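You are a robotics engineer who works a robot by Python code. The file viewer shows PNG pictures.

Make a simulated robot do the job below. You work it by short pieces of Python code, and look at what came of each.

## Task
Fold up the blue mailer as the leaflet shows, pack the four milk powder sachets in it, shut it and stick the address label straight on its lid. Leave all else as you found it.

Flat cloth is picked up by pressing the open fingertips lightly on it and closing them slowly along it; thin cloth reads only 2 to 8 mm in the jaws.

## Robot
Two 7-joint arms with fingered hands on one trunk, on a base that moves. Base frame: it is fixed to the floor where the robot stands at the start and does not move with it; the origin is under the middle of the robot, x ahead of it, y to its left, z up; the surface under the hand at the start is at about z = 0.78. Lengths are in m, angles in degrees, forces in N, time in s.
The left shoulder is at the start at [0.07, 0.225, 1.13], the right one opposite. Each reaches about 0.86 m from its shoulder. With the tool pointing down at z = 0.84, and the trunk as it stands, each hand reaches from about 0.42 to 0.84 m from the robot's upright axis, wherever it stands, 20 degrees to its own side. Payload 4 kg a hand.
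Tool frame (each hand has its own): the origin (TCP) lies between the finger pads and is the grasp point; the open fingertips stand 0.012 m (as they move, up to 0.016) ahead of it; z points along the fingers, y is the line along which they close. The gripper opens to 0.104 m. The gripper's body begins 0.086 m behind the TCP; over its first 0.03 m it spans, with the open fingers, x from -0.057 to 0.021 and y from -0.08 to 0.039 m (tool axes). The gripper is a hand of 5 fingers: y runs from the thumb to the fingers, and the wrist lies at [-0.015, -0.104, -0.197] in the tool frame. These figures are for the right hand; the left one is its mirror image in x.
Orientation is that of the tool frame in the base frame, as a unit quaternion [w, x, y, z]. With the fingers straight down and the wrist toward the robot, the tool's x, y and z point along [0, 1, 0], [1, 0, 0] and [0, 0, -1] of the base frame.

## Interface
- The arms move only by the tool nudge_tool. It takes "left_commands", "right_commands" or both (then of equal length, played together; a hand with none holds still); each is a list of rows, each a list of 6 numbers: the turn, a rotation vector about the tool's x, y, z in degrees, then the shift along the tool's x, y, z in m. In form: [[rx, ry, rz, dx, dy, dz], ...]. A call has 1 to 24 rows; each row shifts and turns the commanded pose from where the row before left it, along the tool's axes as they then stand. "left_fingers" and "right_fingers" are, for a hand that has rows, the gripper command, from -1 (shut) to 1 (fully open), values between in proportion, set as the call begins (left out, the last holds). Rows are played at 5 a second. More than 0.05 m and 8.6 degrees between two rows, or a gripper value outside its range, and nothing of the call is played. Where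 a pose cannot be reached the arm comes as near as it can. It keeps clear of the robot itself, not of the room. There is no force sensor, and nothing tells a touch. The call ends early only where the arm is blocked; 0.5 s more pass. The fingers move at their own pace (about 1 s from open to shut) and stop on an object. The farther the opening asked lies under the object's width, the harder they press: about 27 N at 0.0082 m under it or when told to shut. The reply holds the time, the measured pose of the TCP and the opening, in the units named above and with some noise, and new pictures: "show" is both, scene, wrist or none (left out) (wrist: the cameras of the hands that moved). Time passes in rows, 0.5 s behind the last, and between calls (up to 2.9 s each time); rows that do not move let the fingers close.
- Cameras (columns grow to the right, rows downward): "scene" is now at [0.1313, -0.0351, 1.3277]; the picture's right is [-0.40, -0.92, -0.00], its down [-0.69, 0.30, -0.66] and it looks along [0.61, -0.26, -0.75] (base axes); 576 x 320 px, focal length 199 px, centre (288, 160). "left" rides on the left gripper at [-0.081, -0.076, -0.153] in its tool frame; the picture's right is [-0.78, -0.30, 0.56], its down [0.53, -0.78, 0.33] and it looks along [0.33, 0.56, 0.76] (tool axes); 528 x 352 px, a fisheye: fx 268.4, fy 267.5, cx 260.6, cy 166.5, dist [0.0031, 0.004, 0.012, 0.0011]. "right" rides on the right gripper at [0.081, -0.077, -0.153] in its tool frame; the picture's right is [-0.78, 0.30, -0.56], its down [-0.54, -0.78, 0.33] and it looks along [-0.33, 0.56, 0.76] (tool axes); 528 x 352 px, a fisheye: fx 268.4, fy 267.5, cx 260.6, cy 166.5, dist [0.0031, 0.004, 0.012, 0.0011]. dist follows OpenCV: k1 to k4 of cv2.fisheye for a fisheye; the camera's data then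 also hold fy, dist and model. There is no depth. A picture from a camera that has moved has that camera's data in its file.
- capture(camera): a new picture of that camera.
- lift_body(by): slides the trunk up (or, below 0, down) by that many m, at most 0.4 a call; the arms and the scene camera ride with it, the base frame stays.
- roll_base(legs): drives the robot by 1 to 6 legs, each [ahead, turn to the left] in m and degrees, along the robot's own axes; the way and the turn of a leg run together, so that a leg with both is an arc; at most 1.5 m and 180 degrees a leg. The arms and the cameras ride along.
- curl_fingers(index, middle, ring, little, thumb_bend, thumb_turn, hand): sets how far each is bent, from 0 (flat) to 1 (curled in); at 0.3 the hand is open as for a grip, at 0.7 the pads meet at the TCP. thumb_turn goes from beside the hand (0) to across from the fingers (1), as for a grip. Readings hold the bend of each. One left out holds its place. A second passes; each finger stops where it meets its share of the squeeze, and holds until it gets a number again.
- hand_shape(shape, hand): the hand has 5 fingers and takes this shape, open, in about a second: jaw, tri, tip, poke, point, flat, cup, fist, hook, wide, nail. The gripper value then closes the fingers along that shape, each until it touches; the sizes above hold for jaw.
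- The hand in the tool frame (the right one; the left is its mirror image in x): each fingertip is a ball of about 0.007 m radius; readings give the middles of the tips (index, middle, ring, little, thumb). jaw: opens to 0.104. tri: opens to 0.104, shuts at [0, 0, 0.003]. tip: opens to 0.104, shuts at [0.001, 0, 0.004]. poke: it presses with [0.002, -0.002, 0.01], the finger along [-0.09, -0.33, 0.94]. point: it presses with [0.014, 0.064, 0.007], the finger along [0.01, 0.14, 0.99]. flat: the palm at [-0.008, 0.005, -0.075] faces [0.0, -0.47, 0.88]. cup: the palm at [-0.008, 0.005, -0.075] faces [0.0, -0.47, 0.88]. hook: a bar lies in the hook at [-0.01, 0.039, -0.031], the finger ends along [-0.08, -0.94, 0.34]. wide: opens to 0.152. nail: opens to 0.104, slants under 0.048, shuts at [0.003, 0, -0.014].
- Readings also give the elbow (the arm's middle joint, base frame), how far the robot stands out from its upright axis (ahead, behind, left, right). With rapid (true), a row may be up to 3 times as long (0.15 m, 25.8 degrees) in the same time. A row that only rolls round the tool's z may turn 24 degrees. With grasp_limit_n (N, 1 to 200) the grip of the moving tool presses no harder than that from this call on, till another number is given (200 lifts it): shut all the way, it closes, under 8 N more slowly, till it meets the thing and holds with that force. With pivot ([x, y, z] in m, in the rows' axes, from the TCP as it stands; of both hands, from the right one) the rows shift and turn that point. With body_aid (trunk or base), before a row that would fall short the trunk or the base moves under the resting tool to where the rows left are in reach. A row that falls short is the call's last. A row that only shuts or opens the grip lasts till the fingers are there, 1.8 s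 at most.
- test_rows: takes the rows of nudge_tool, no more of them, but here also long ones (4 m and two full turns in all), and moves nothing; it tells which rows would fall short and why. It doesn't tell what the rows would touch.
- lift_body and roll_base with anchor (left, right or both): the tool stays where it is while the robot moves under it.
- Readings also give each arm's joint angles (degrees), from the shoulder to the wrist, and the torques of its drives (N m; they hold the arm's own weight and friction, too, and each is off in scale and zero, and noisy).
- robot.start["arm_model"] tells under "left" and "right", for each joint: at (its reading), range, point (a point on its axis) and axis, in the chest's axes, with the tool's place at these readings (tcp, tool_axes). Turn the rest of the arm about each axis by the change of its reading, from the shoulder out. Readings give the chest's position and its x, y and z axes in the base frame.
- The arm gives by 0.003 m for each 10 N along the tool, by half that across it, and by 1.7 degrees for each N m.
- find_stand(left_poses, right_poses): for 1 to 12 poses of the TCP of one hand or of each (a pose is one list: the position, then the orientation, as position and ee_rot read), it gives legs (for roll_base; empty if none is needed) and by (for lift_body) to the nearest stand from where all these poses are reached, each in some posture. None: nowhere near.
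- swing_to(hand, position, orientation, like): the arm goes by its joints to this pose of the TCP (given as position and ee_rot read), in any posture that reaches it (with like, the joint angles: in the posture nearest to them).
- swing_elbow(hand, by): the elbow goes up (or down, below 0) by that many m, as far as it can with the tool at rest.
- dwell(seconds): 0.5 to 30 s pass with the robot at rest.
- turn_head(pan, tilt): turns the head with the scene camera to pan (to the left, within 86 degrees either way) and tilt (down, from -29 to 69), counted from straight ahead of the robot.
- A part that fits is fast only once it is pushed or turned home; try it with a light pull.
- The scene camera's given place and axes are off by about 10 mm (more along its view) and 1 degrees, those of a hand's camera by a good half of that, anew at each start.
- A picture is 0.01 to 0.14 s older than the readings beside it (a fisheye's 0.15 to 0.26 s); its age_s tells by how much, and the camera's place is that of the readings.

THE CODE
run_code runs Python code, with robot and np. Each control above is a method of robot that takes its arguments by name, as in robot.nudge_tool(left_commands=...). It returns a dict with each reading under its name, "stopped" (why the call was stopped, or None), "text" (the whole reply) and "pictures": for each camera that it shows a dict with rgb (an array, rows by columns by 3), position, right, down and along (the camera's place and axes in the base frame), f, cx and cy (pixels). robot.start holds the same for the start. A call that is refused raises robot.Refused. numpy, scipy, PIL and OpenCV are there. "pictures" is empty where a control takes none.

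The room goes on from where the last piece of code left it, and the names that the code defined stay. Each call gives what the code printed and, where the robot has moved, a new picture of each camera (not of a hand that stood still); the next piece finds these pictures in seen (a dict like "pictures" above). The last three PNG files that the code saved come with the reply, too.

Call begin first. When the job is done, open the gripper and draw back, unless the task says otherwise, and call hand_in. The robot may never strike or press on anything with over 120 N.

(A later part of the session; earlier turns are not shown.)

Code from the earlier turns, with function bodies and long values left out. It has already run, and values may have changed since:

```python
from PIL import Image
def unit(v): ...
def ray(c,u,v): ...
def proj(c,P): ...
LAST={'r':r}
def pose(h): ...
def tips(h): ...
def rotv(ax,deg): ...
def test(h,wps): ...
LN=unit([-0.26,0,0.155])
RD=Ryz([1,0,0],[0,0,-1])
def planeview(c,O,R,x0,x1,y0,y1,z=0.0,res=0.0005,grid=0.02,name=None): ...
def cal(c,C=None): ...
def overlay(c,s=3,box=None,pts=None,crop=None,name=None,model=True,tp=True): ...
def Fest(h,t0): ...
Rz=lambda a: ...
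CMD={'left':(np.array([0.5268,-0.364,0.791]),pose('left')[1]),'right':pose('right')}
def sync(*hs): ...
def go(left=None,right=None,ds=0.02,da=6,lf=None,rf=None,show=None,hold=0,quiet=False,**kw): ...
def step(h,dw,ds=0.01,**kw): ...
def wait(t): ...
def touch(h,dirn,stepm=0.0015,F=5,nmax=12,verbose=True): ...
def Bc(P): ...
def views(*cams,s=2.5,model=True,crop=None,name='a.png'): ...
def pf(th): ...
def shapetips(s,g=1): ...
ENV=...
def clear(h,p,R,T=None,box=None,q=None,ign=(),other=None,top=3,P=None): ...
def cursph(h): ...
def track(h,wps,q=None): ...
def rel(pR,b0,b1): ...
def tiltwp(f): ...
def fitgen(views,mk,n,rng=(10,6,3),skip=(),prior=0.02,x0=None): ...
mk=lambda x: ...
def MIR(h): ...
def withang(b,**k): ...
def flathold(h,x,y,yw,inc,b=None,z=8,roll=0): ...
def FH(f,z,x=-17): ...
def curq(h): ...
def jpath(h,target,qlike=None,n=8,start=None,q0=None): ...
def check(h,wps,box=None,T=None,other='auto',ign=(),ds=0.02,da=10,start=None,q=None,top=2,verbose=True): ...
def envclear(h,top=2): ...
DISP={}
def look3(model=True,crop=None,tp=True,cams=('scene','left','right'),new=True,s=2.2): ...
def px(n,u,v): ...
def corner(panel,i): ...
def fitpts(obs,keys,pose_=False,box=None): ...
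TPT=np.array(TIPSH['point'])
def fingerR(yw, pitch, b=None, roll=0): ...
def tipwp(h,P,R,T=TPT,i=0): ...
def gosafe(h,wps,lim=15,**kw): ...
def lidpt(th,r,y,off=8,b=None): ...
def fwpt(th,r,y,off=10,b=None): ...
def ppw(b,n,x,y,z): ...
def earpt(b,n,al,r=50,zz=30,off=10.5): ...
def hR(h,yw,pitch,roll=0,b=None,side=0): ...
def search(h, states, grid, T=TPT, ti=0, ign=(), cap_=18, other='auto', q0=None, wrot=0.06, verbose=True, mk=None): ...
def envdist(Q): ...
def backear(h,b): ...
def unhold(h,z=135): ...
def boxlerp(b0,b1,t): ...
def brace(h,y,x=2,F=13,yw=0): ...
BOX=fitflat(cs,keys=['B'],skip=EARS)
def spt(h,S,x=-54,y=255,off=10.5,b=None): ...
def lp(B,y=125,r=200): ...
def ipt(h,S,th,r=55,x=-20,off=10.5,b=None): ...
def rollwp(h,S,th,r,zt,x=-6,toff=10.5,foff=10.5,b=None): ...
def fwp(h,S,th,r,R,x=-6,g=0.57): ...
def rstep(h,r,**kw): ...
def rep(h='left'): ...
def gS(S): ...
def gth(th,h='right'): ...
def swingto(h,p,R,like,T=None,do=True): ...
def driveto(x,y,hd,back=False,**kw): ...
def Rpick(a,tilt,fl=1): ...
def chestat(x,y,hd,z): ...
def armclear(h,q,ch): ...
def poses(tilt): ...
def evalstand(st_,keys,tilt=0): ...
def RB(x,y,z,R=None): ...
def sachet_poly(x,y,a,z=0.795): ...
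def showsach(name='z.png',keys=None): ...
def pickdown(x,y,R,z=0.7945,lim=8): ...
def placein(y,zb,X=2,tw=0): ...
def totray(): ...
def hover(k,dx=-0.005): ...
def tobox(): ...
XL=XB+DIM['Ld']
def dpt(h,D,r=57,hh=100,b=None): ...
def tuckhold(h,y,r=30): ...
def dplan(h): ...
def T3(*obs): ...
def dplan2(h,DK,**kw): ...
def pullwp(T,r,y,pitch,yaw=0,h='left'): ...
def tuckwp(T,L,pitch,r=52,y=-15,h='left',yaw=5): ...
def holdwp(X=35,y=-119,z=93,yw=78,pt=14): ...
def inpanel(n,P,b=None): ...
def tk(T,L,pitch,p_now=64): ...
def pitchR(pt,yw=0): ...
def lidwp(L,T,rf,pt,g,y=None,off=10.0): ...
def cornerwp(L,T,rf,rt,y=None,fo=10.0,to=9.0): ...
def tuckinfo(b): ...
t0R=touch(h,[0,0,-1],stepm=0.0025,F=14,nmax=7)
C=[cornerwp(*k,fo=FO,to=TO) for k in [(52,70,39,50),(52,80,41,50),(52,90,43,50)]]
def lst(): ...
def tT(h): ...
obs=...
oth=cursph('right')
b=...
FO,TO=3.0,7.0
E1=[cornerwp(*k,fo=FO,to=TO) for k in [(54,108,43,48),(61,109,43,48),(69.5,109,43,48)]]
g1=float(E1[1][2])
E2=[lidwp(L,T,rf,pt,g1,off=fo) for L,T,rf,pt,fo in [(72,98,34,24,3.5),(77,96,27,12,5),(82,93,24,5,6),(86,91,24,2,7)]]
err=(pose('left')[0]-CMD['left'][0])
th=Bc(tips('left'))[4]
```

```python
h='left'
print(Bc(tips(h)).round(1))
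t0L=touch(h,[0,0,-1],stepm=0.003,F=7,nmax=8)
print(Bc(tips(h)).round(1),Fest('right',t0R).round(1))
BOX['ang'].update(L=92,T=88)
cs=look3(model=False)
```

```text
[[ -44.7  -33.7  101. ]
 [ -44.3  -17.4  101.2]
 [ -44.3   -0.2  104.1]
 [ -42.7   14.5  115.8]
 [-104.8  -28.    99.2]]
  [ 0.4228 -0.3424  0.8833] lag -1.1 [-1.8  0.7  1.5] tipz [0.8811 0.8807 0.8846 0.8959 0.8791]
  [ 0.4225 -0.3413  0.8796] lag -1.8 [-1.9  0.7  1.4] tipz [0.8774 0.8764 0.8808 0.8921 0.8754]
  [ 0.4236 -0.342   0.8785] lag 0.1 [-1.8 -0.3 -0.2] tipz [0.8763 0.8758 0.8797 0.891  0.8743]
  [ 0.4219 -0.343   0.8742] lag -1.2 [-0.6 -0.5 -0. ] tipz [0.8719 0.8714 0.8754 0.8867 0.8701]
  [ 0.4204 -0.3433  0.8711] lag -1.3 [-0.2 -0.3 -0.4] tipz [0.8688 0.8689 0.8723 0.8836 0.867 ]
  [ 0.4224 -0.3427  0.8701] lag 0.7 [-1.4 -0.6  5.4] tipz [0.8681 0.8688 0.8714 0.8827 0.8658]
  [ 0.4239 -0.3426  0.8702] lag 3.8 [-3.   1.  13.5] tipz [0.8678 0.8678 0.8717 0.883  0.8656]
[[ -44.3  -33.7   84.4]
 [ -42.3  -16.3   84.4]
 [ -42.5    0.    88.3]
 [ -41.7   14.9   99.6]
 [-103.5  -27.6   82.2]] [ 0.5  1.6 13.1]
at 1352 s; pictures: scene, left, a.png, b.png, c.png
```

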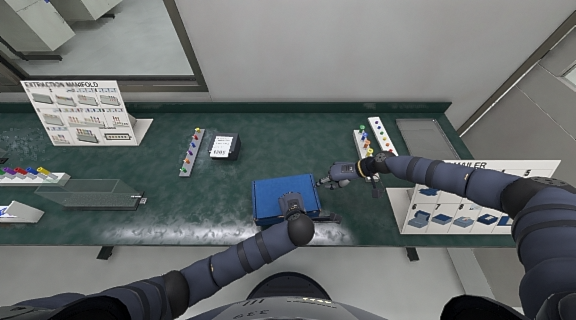

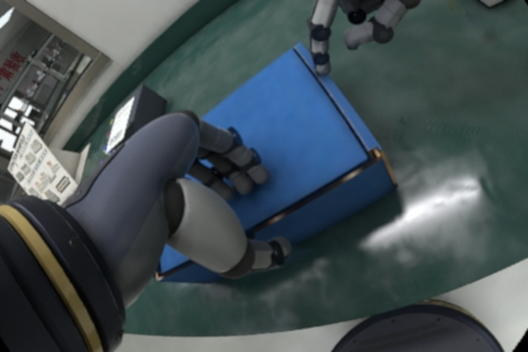

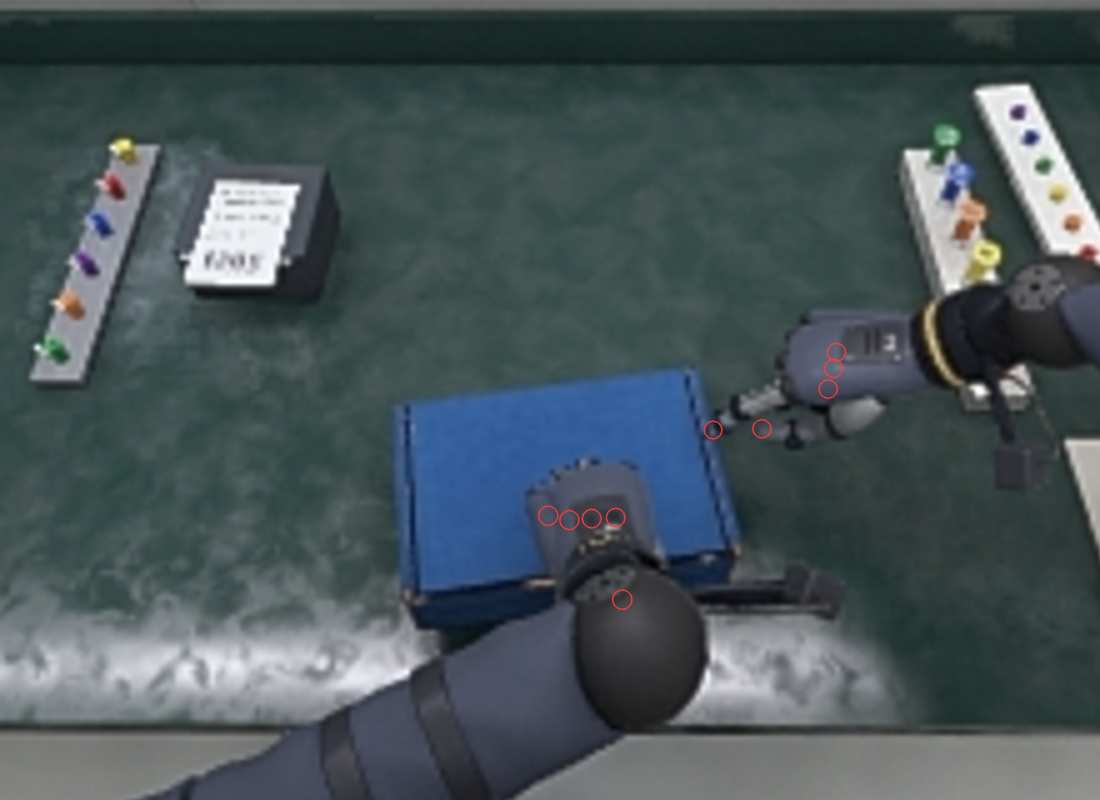

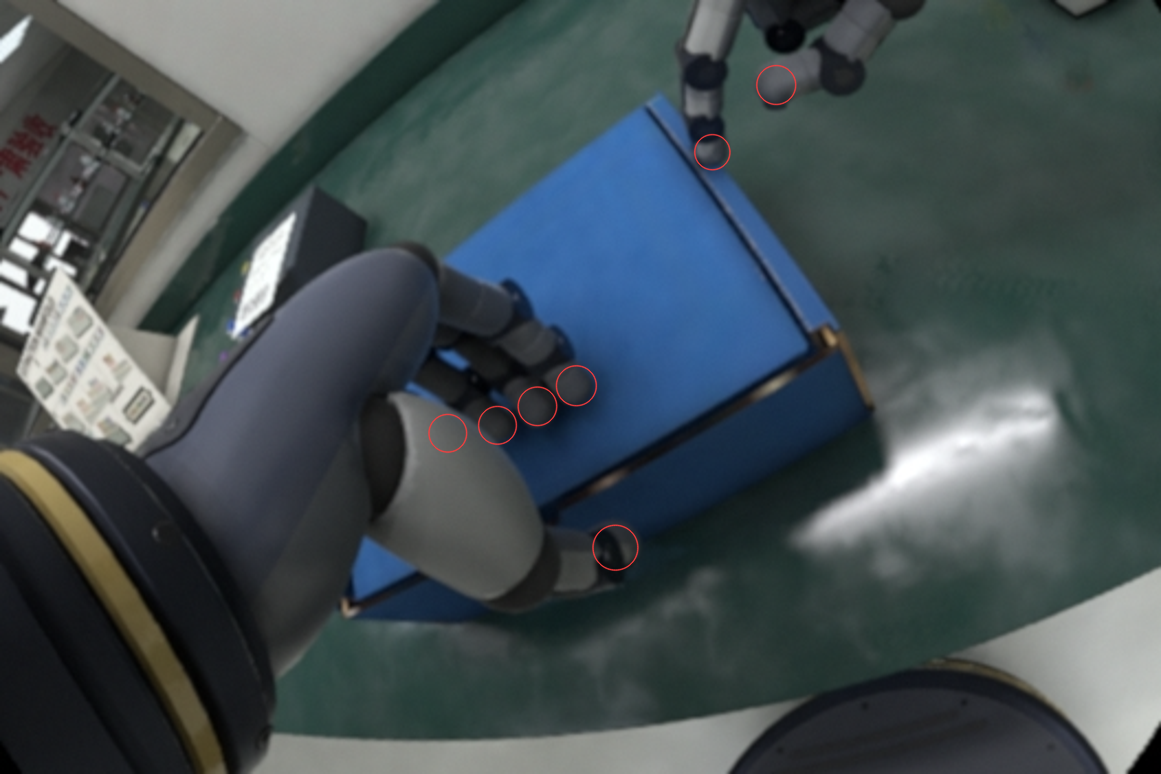

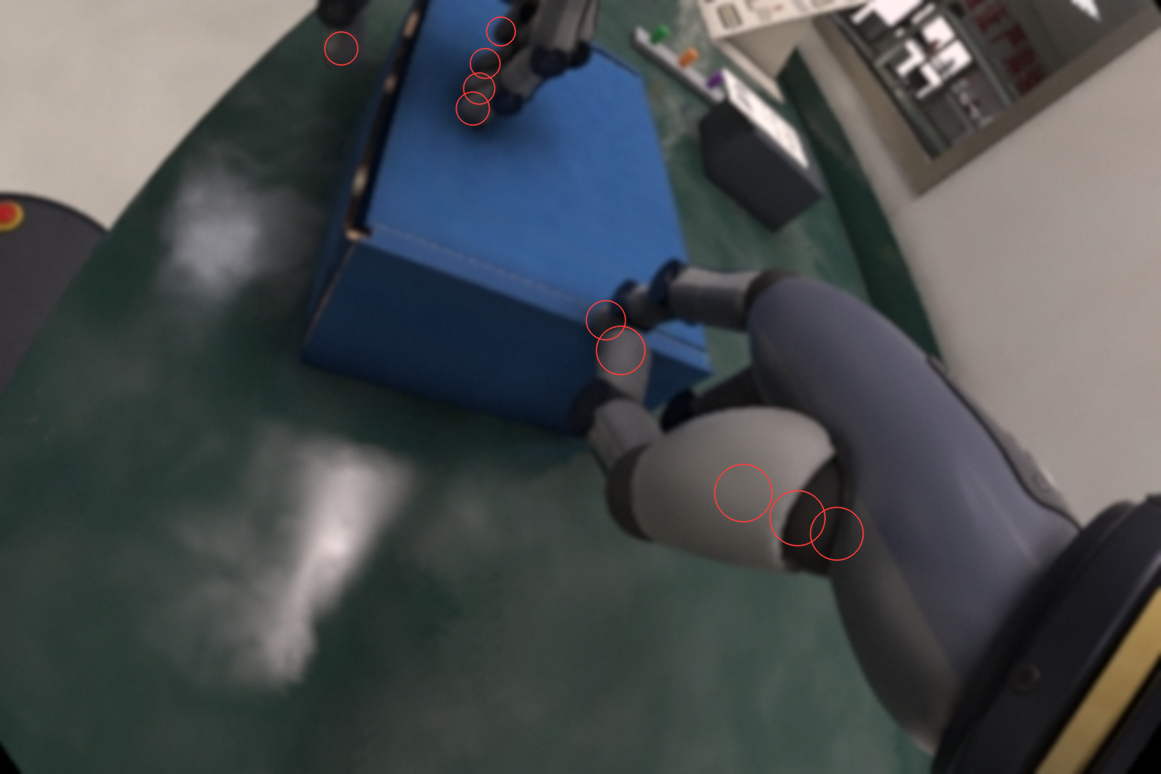

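```python
h='left'
step(h,[0,0,0.0015],quiet=True)
wait(25)
step(h,[0,0,0.035],ds=0.006); sync(h)
wait(2)
cs=look3(model=False)
```

```text
left at [ 0.4227 -0.3423  0.9009] err mm [ 0.5 -2.4 -2. ] deg 0.5 w 0.0458 marg 24
at 1381 s; pictures: scene, right, left, a.png, b.png, c.png
```

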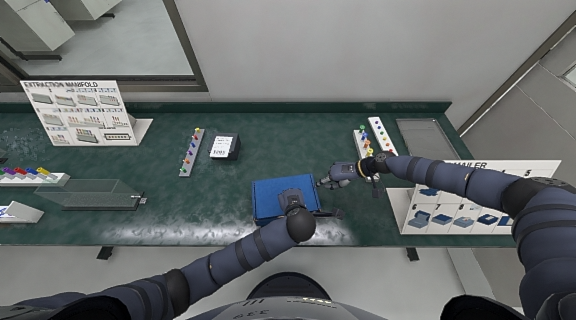

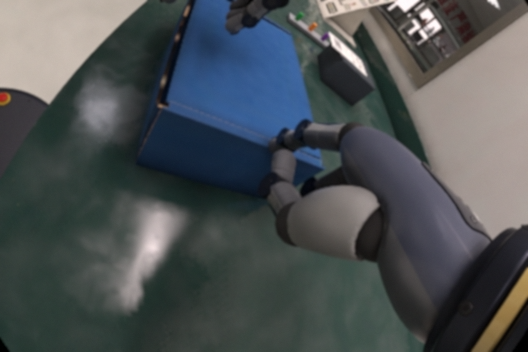

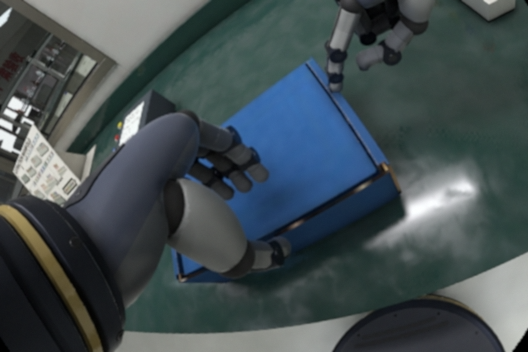

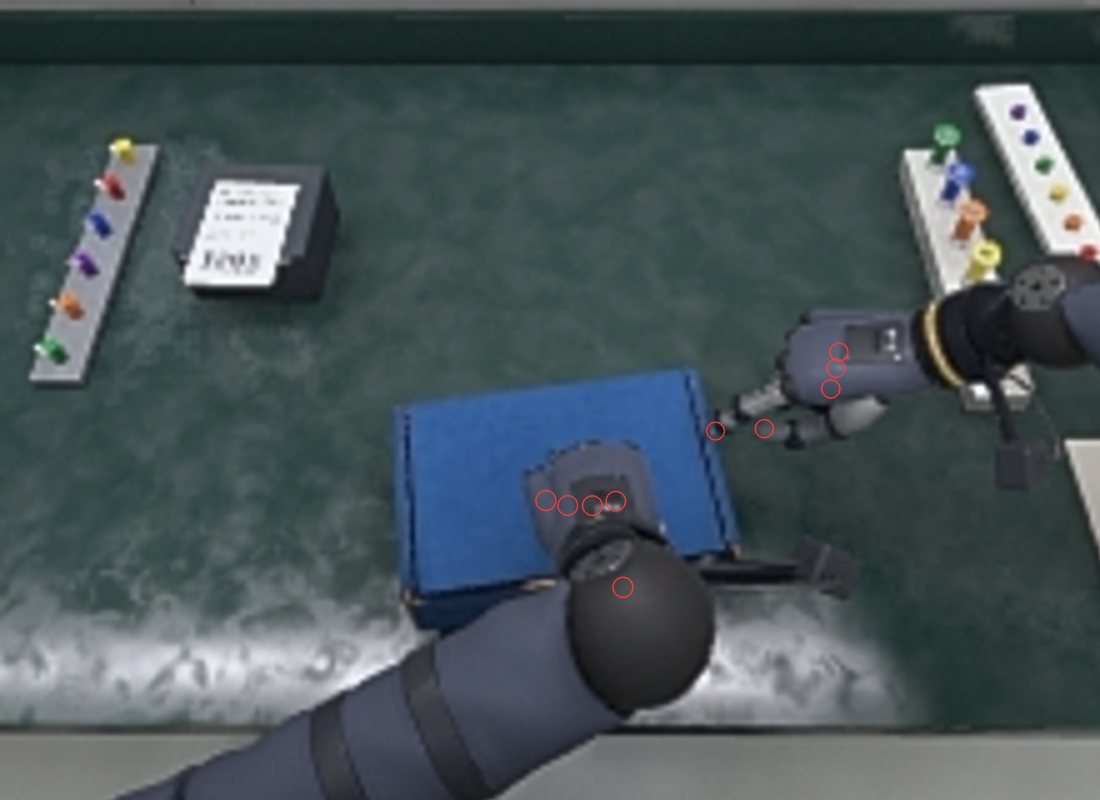

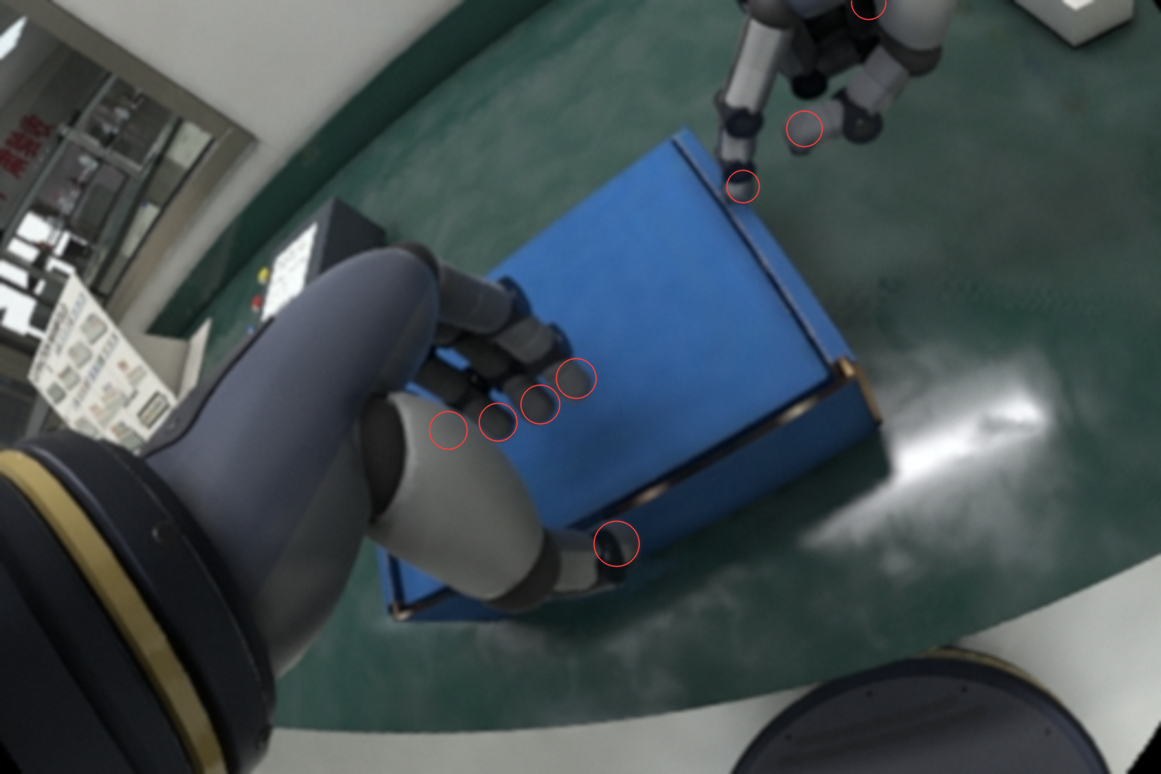

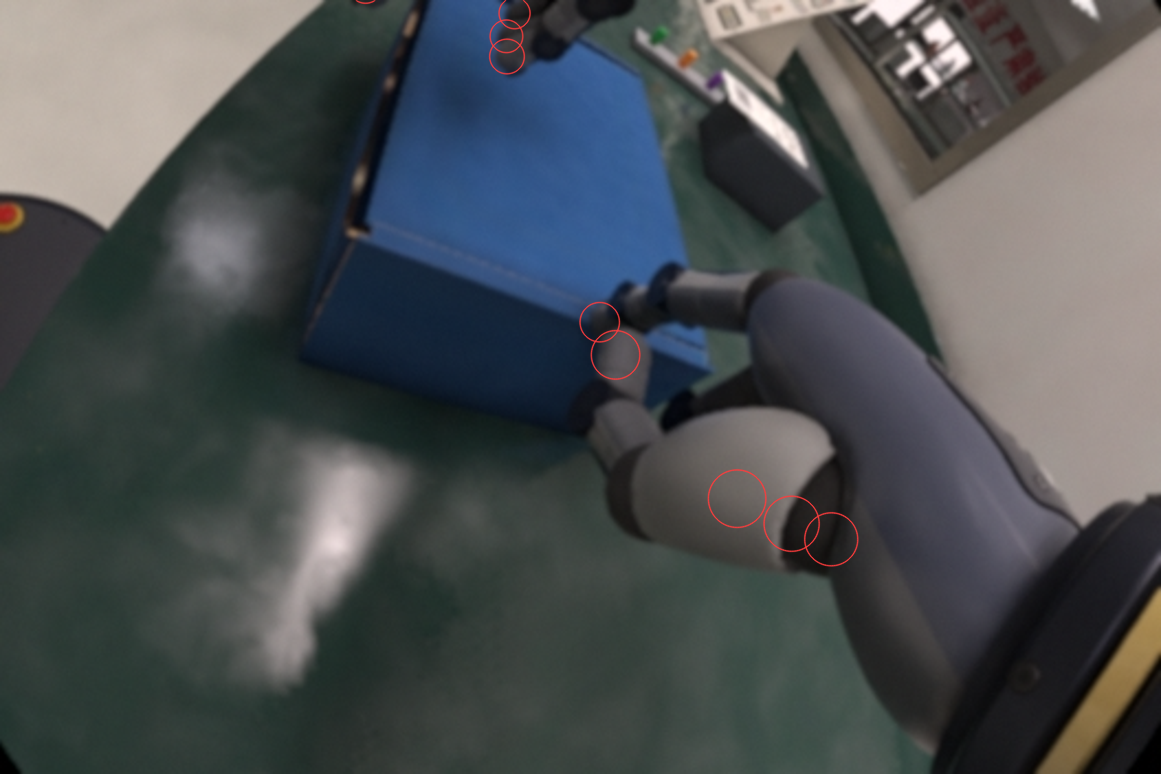

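```python
h='right'
step(h,[0,0,0.03],ds=0.006,quiet=True); sync(h)
gosafe(h,[(CMD[h][0]+[0,0,0.08],None)],ds=0.02)
h='left'
print(ENV)
wps=[(CMD[h][0]+[0,0,0.08],None),(np.array([0.55,-0.12,0.99]),Rz(0)@RD@rotv([1,0,0],-25)),(np.array([0.66,0.03,0.97]),Rz(0)@RD@rotv([1,0,0],-35))]
wv=check(h,wps,box=BOX,T=shapetips('jaw',0),top=3); print(test(h,wps).split('\n')[0])
if wv>20: gosafe(h,wps,ds=0.025)
cs=look3(model=False,cams=('scene','left'))
```

```text
right [ 0.5223 -0.4903  0.9615] err [-1.3 -0.8  1.6] marg 44 [(113, 'leaflet', 'wrist'), (181, 'table', 'idx_tip'), (209, 'rack', 'lit_tip')]
{'table': ([0.33, -1.22, 0.74], [1.06, 2, 0.78]), 'rack': ([0.58, -0.81, 0.78], [0.88, -0.655, 0.865]), 'disp': ([0.68, -0.08, 0.78], [0.87, 0.045, 0.87]), 'strip': ([0.62, 0.12, 0.78], [0.92, 0.17, 0.82]), 'tank': ([0.46, 0.27, 0.78], [0.58, 0.6, 0.9]), 'wall': ([1.03, -2, 0], [1.2, 2, 2.5])}
0 [(43.4, 'L', 'mid_tip'), (51.4, 'F', 'thb_tip'), (53.5, 'T', 'mid_tip')] marg 19  [  2.  -4. -51. 116. -34. -96.  48.]
1 [(95.5, 'other', 'idx_d'), (95.9, 'Ml', 'thb_tip'), (98.9, 'Il', 'thb_tip')] marg 20  [ -1.  31. -26. 121. -14. -55.  47.]
2 [(83.2, 'disp', 'thb_tip'), (116.2, 'Ml', 'thb_tip'), (117.0, 'Sl', 'thb_tip')] marg 25  [  7.  40. -19.  92.  -9. -22.  52.]
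every row is in reach
left [ 0.4217 -0.3436  0.9804] err [-1.  -1.3 -0.5] marg 11 [(189, 'table', 'thb_tip'), (327, 'leaflet', 'cam'), (333, 'disp', 'lit_tip')]
left [ 0.549  -0.1197  0.9887] err [-1.   0.3 -1.3] marg 23 [(158, 'disp', 'mid_tip'), (186, 'table', 'thb_tip'), (273, 'strip', 'lit_tip')]
left [0.6595 0.029  0.9681] err [-0.5 -1.  -1.9] marg 51 [(82, 'disp', 'thb_tip'), (150, 'strip', 'thb_tip'), (161, 'table', 'thb_tip')]
at 1391 s; pictures: scene, right, left, a.png, b.png
```

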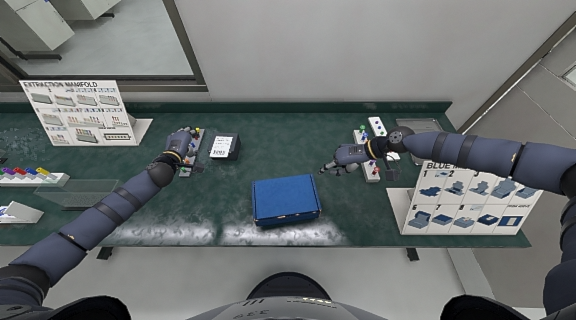

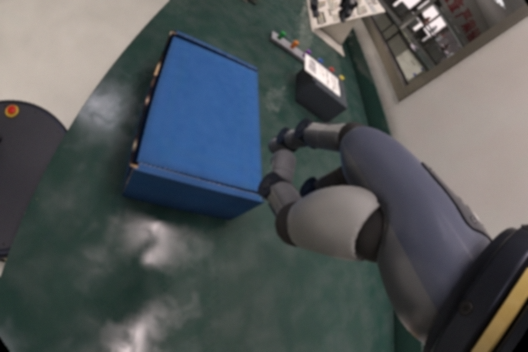

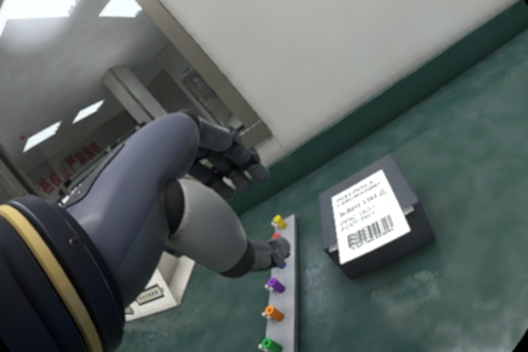

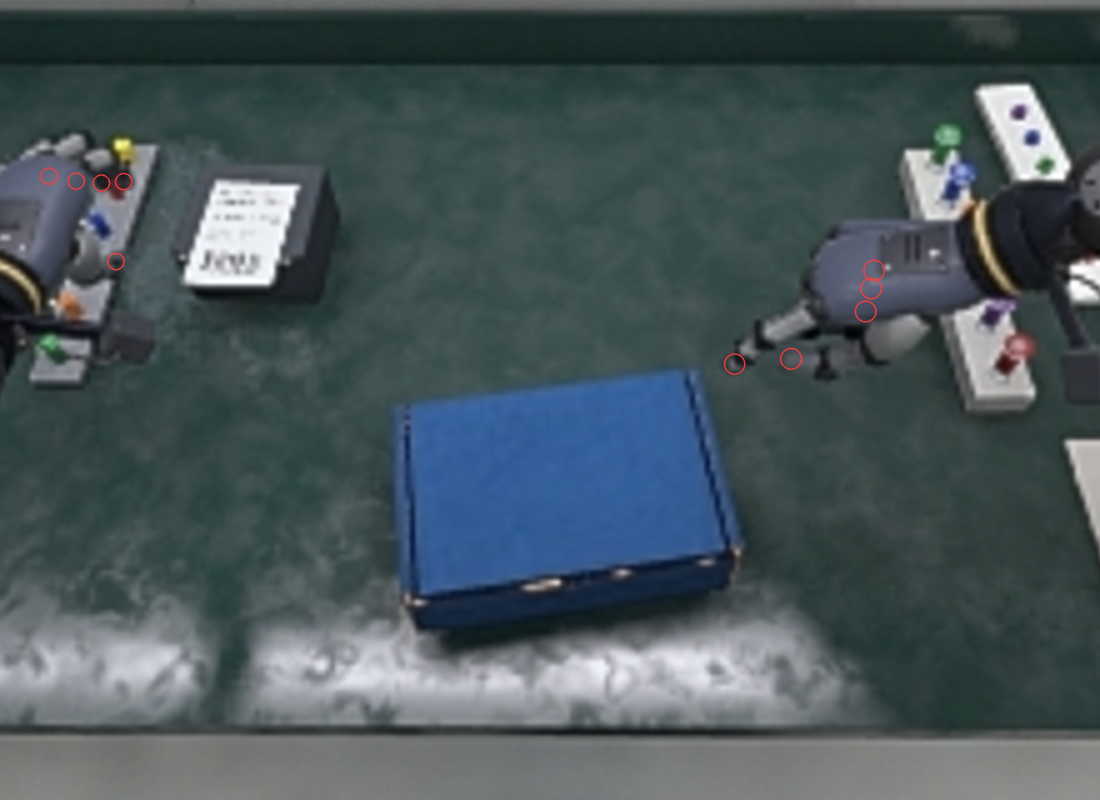

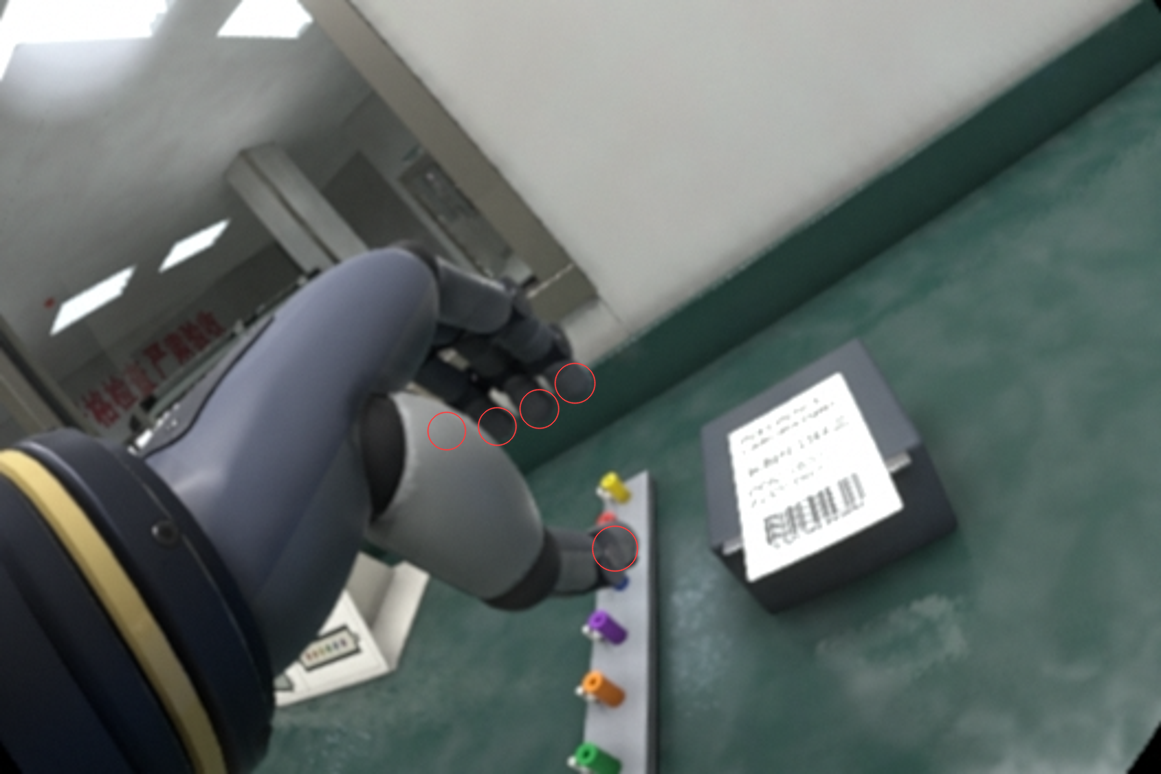

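```python
LV=[cal(c) for c in cs]
h='left'
wps=[(np.array([0.70,0.06,0.955]),Rz(0)@RD@rotv([1,0,0],-45))]
wv=check(h,wps,box=BOX,T=shapetips('jaw',0),top=3); print(test(h,wps).split('\n')[0])
if wv>20: gosafe(h,wps,ds=0.025)
h='right'
wr=[(CMD[h][0]+[0.03,0.06,0.02],None),(np.array([0.70,-0.24,0.95]),Rz(70)@RD@rotv([1,0,0],-30)),(np.array([0.76,-0.17,0.92]),Rz(66)@RD@rotv([1,0,0],-35))]
wv=check(h,wr,box=BOX,T=TPT,top=3); print(test(h,wr))
```

```text
0 [(53.2, 'disp', 'thb_tip'), (116.8, 'strip', 'thb_tip'), (141.3, 'table', 'thb_tip')] marg 52  [  9.  29.  -9.  76. -48.  -2.  79.]
every row is in reach
left [0.6979 0.0583 0.9547] err [-2.1 -1.7 -0.3] marg 54 [(56, 'disp', 'thb_tip'), (120, 'strip', 'thb_tip'), (144, 'table', 'thb_tip')]
0 [(93.5, 'Mr', 'idx_tip'), (96.5, 'Ir', 'idx_tip'), (96.5, 'L', 'idx_tip')] marg 43  [ 67.  45. -93.  90. -72.  38. 129.]
1 [(110.8, 'L', 'idx_tip'), (113.8, 'B', 'idx_tip'), (122.0, 'Mr', 'idx_tip')] marg 26  [ 56.   3. -68.  31. -48.  41.  87.]
2 [(85.8, 'disp', 'idx_tip'), (122.3, 'L', 'cam'), (124.4, 'B', 'cam')] marg 1 ikerr 0.076 [ 56. -18. -34.   3. -62.  43.  65.]
right hand would fall short: row 3 (row 3: the arm is stretched; short by 0.079 m and 5.0 degrees; the last pose is in reach with the trunk moved by -0.2 m; with body_aid the robot looks for a place from which the rows are in reach)
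right fingertips at the last pose, as now bent (base frame): [[0.769, -0.117, 0.956], [0.754, -0.209, 0.962], [0.766, -0.22, 0.966], [0.776, -0.227, 0.97], [0.748, -0.153, 0.96]]
at 1393 s; pictures: scene, left
```

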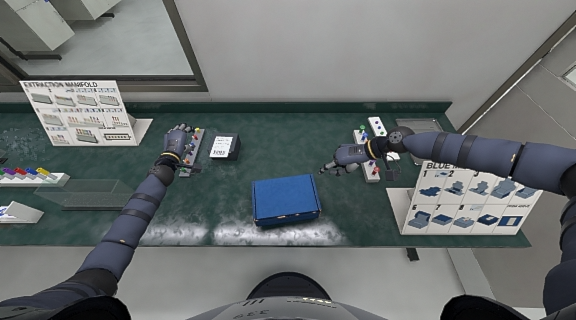

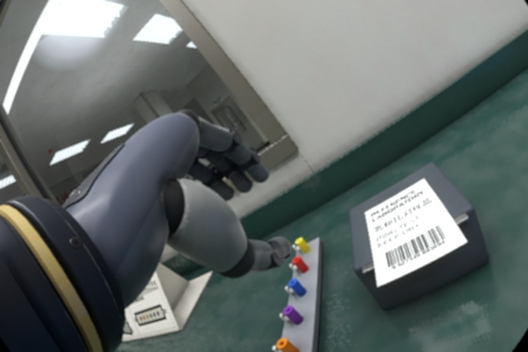

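```python
h='right'
wr=[(CMD[h][0]+[0.03,0.06,0.02],None),(np.array([0.66,-0.26,0.96]),Rz(62)@RD@rotv([1,0,0],-25)),(np.array([0.70,-0.17,0.95]),Rz(55)@RD@rotv([1,0,0],-35))]
wv=check(h,wr,box=BOX,T=TPT,top=3); t=test(h,wr); print(t.split('\n')[0])
if wv>25 and t.startswith('every'): gosafe(h,wr,ds=0.025)
cs=views('scene','left','right'); LV+=[cal(c) for c in cs]
def zoom(c,P,half,s,name,pts=None):
    c_=cal(c); u=proj(c_,np.array(P,float)); H,Wd=c_['rgb'].shape[:2]
    k=(int(max(0,u[0]-half)),int(max(0,u[1]-half)),int(min(Wd,u[0]+half)),int(min(H,u[1]+half)))
    overlay(c,s=s,crop=k,name=name+'.png',model=False,tp=True,pts=pts); DISP[name]=(c_,s,k[0],k[1])
PL=[0.74,-0.017,0.85]
zoom(cs[0],PL,32,14,'a'); zoom(cs[1],PL,90,6,'b'); zoom(cs[2],PL,80,6,'c')
```

```text
0 [(93.5, 'Mr', 'idx_tip'), (96.5, 'Ir', 'idx_tip'), (96.5, 'L', 'idx_tip')] marg 43  [ 67.  45. -93.  90. -72.  38. 129.]
1 [(111.4, 'L', 'idx_tip'), (114.5, 'B', 'idx_tip'), (122.7, 'Mr', 'idx_tip')] marg 41  [ 63.  19. -93.  64. -51.  14. 116.]
2 [(114.7, 'disp', 'idx_tip'), (126.4, 'L', 'thb_p'), (128.0, 'B', 'thb_p')] marg 23  [ 51.  -0. -72.  41. -40.  14.  87.]
every row is in reach
right [ 0.5532 -0.43    0.9815] err [-0.4 -0.5  1.6] marg 43 [(156, 'leaflet', 'arm'), (201, 'table', 'idx_tip'), (258, 'rack', 'thb_p')]
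right [ 0.658  -0.2603  0.9584] err [-2.  -0.3 -1.6] marg 42 [(161, 'disp', 'idx_tip'), (170, 'leaflet', 'arm'), (197, 'table', 'idx_tip')]
right [ 0.6995 -0.1702  0.95  ] err [-0.5 -0.2  0. ] marg 22 [(116, 'disp', 'idx_tip'), (188, 'table', 'thb_p'), (231, 'leaflet', 'arm')]
at 1397 s; pictures: scene, right, a.png, b.png, c.png
```

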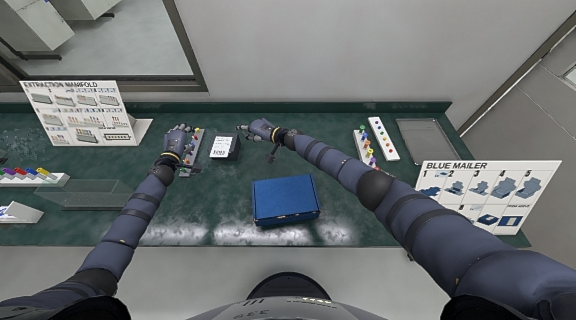

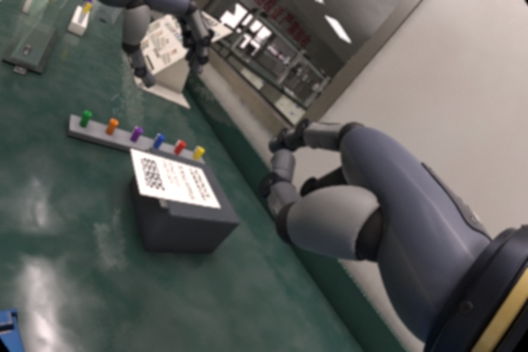

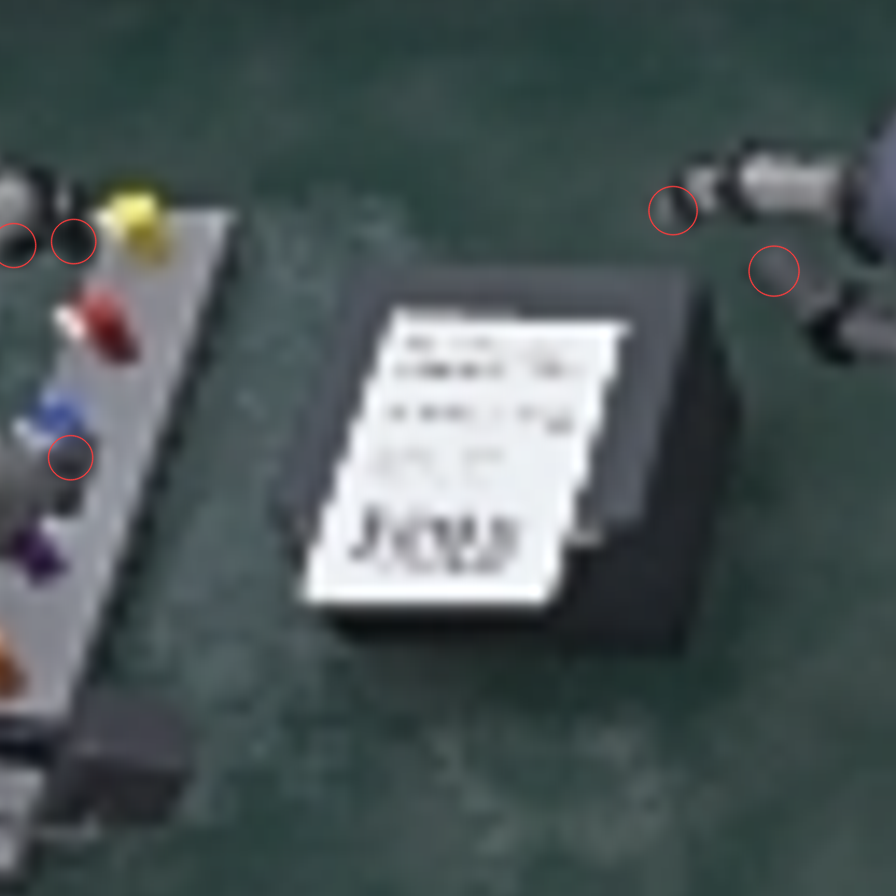

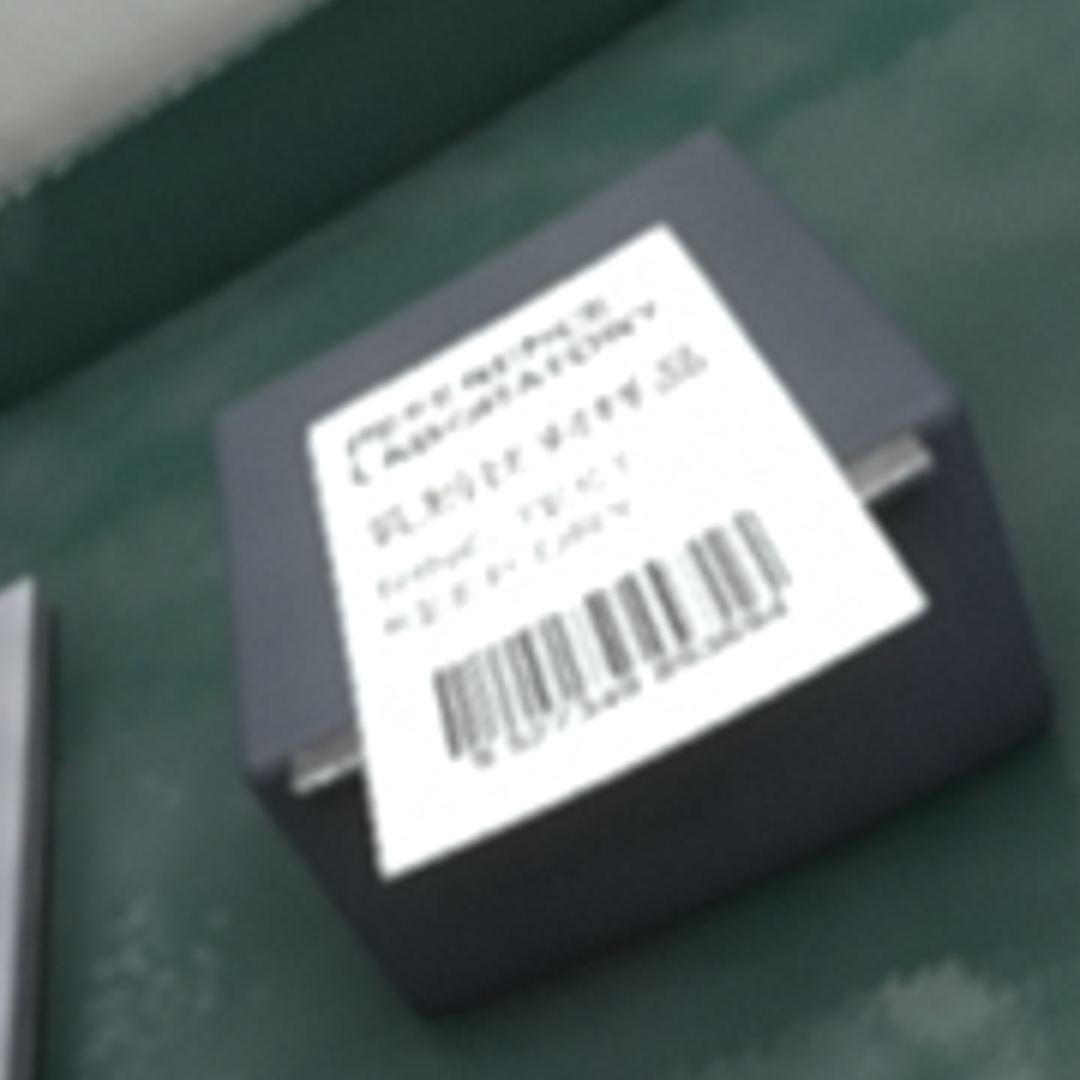

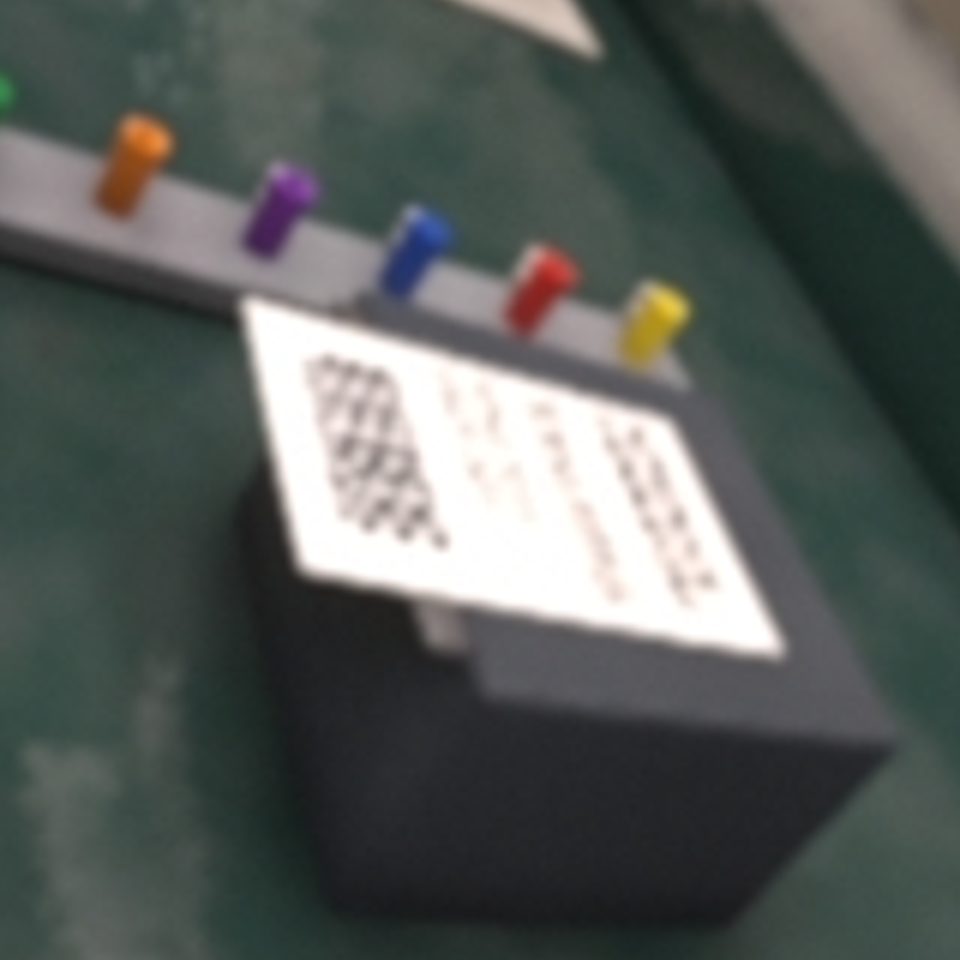

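```python
def T3b(*obs):
    L=[px(*o) for o in obs]; A=np.zeros((3,3)); bb=np.zeros(3)
    for c,u,v in L:
        d=unit(ray(c,u,v)); M=np.eye(3)-np.outer(d,d); w=1/np.linalg.norm(np.array(c['position'])-PL)**2; A+=w*M; bb+=w*M@np.array(c['position'])
    P=np.linalg.solve(A,bb); print(P.round(4),'res',[np.round(proj(c,P)-[u,v],1) for c,u,v in L]); return P
LC={}
LC['FL']=T3b(('a',301,603),('b',384,881),('c',242,299))
LC['FR']=T3b(('a',551,605),('b',930,604),('c',301,573))
LC['BR']=T3b(('a',629,321),('b',665,222),('c',786,659))
LC['BL']=T3b(('a',394,311),('b',308,427),('c',668,417))
print('disp top FR');T3b(('a',643,520),('b',964,399),('c',484,694))
print('disp top BR');T3b(('a',700,268),('b',711,127),('c',897,745))
print('disp top FL');T3b(('a',275,512),('b',246,778),('c',362,293))
print('disp bottom FR');T3b(('a',686,652),('b',1055,718),('c',335,915))
print('bar R');T3b(('b',935,462),('c',428,650))
for a,b_ in (('FL','FR'),('BL','BR'),('FL','BL'),('FR','BR')):
    d=LC[b_]-LC[a]; print(a,b_,np.linalg.norm(d).round(4),np.degrees(np.arctan2(d[1],d[0])).round(1))
```

```text
[0.6867 0.0205 0.855 ] res [array([-0.2, -0.9]), array([-0.1, -0.2]), array([-0.6,  0.2])]
[ 0.6816 -0.0572  0.8552] res [array([-0.2, -0.5]), array([-0. , -0.1]), array([-0.3,  0.2])]
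[ 0.7961 -0.065   0.8559] res [array([-0.3, -0.2]), array([0.1, 0. ]), array([0., 0.])]
[0.7999 0.0121 0.8574] res [array([-0.1, -0. ]), array([-0.1, -0.2]), array([-0.2,  0.2])]
disp top FR
[ 0.7128 -0.0799  0.8535] res [array([-0.4,  0. ]), array([-0.1, -0.3]), array([-0.3,  0.3])]
disp top BR
[ 0.8198 -0.0861  0.8538] res [array([-0.1, -0. ]), array([0.2, 0.2]), array([ 0.3, -0.2])]
disp top FL
[0.7227 0.0385 0.8523] res [array([-0.5, -0.5]), array([-0. , -0.4]), array([-0.6,  0.3])]
disp bottom FR
[ 0.714  -0.0793  0.7817] res [array([-0.1, -0.3]), array([-0.3, -0.4]), array([-0.7,  0.3])]
bar R
[ 0.7047 -0.0703  0.8537] res [array([0., 0.]), array([ 0., -0.])]
FL FR 0.0779 -93.8
BL BR 0.0772 -92.9
FL BL 0.1136 -4.3
FR BR 0.1148 -3.9
at 1397 s; pictures: none, as the robot has not moved
```

```python
import glob
U_=unit([0.155,0,0.26]); RLf=np.c_[U_,[0,1,0],LN]; OL=np.array([0.36,0,0.78])
for n in ['cL1','cL2','cA','cHand','cR1','cR2','cL']:
    c=globals()[n]; print(n,np.round(c['position'],3),np.round(c['along'],2),c['rgb'].shape)
ims=[planeview(globals()[n],OL,RLf,0,0.31,-1.19,-0.72,res=0.0004,grid=0) for n in ('cL1','cL2')]
Image.fromarray(ims[0]).save('a.png'); Image.fromarray(ims[1]).save('b.png')
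```

```text
cL1 [ 0.192 -0.85   1.071] [ 0.71 -0.47 -0.52] (352, 528, 3)
cL2 [ 0.238 -1.052  1.049] [ 0.66 -0.52 -0.54] (352, 528, 3)
cA [ 0.279 -0.12   0.86 ] [ 0.85 -0.47  0.26] (352, 528, 3)
cHand [ 0.096 -0.358  1.488] [ 0.75 -0.03 -0.66] (320, 576, 3)
cR1 [ 0.694 -0.961  1.123] [ 0.61 -0.23 -0.76] (352, 528, 3)
cR2 [ 0.676 -1.045  1.044] [ 0.58 -0.28 -0.76] (352, 528, 3)
cL [ 0.32  -0.099  1.302] [-0.08 -0.95 -0.31] (352, 528, 3)
at 1397 s; pictures: a.png, b.png
```

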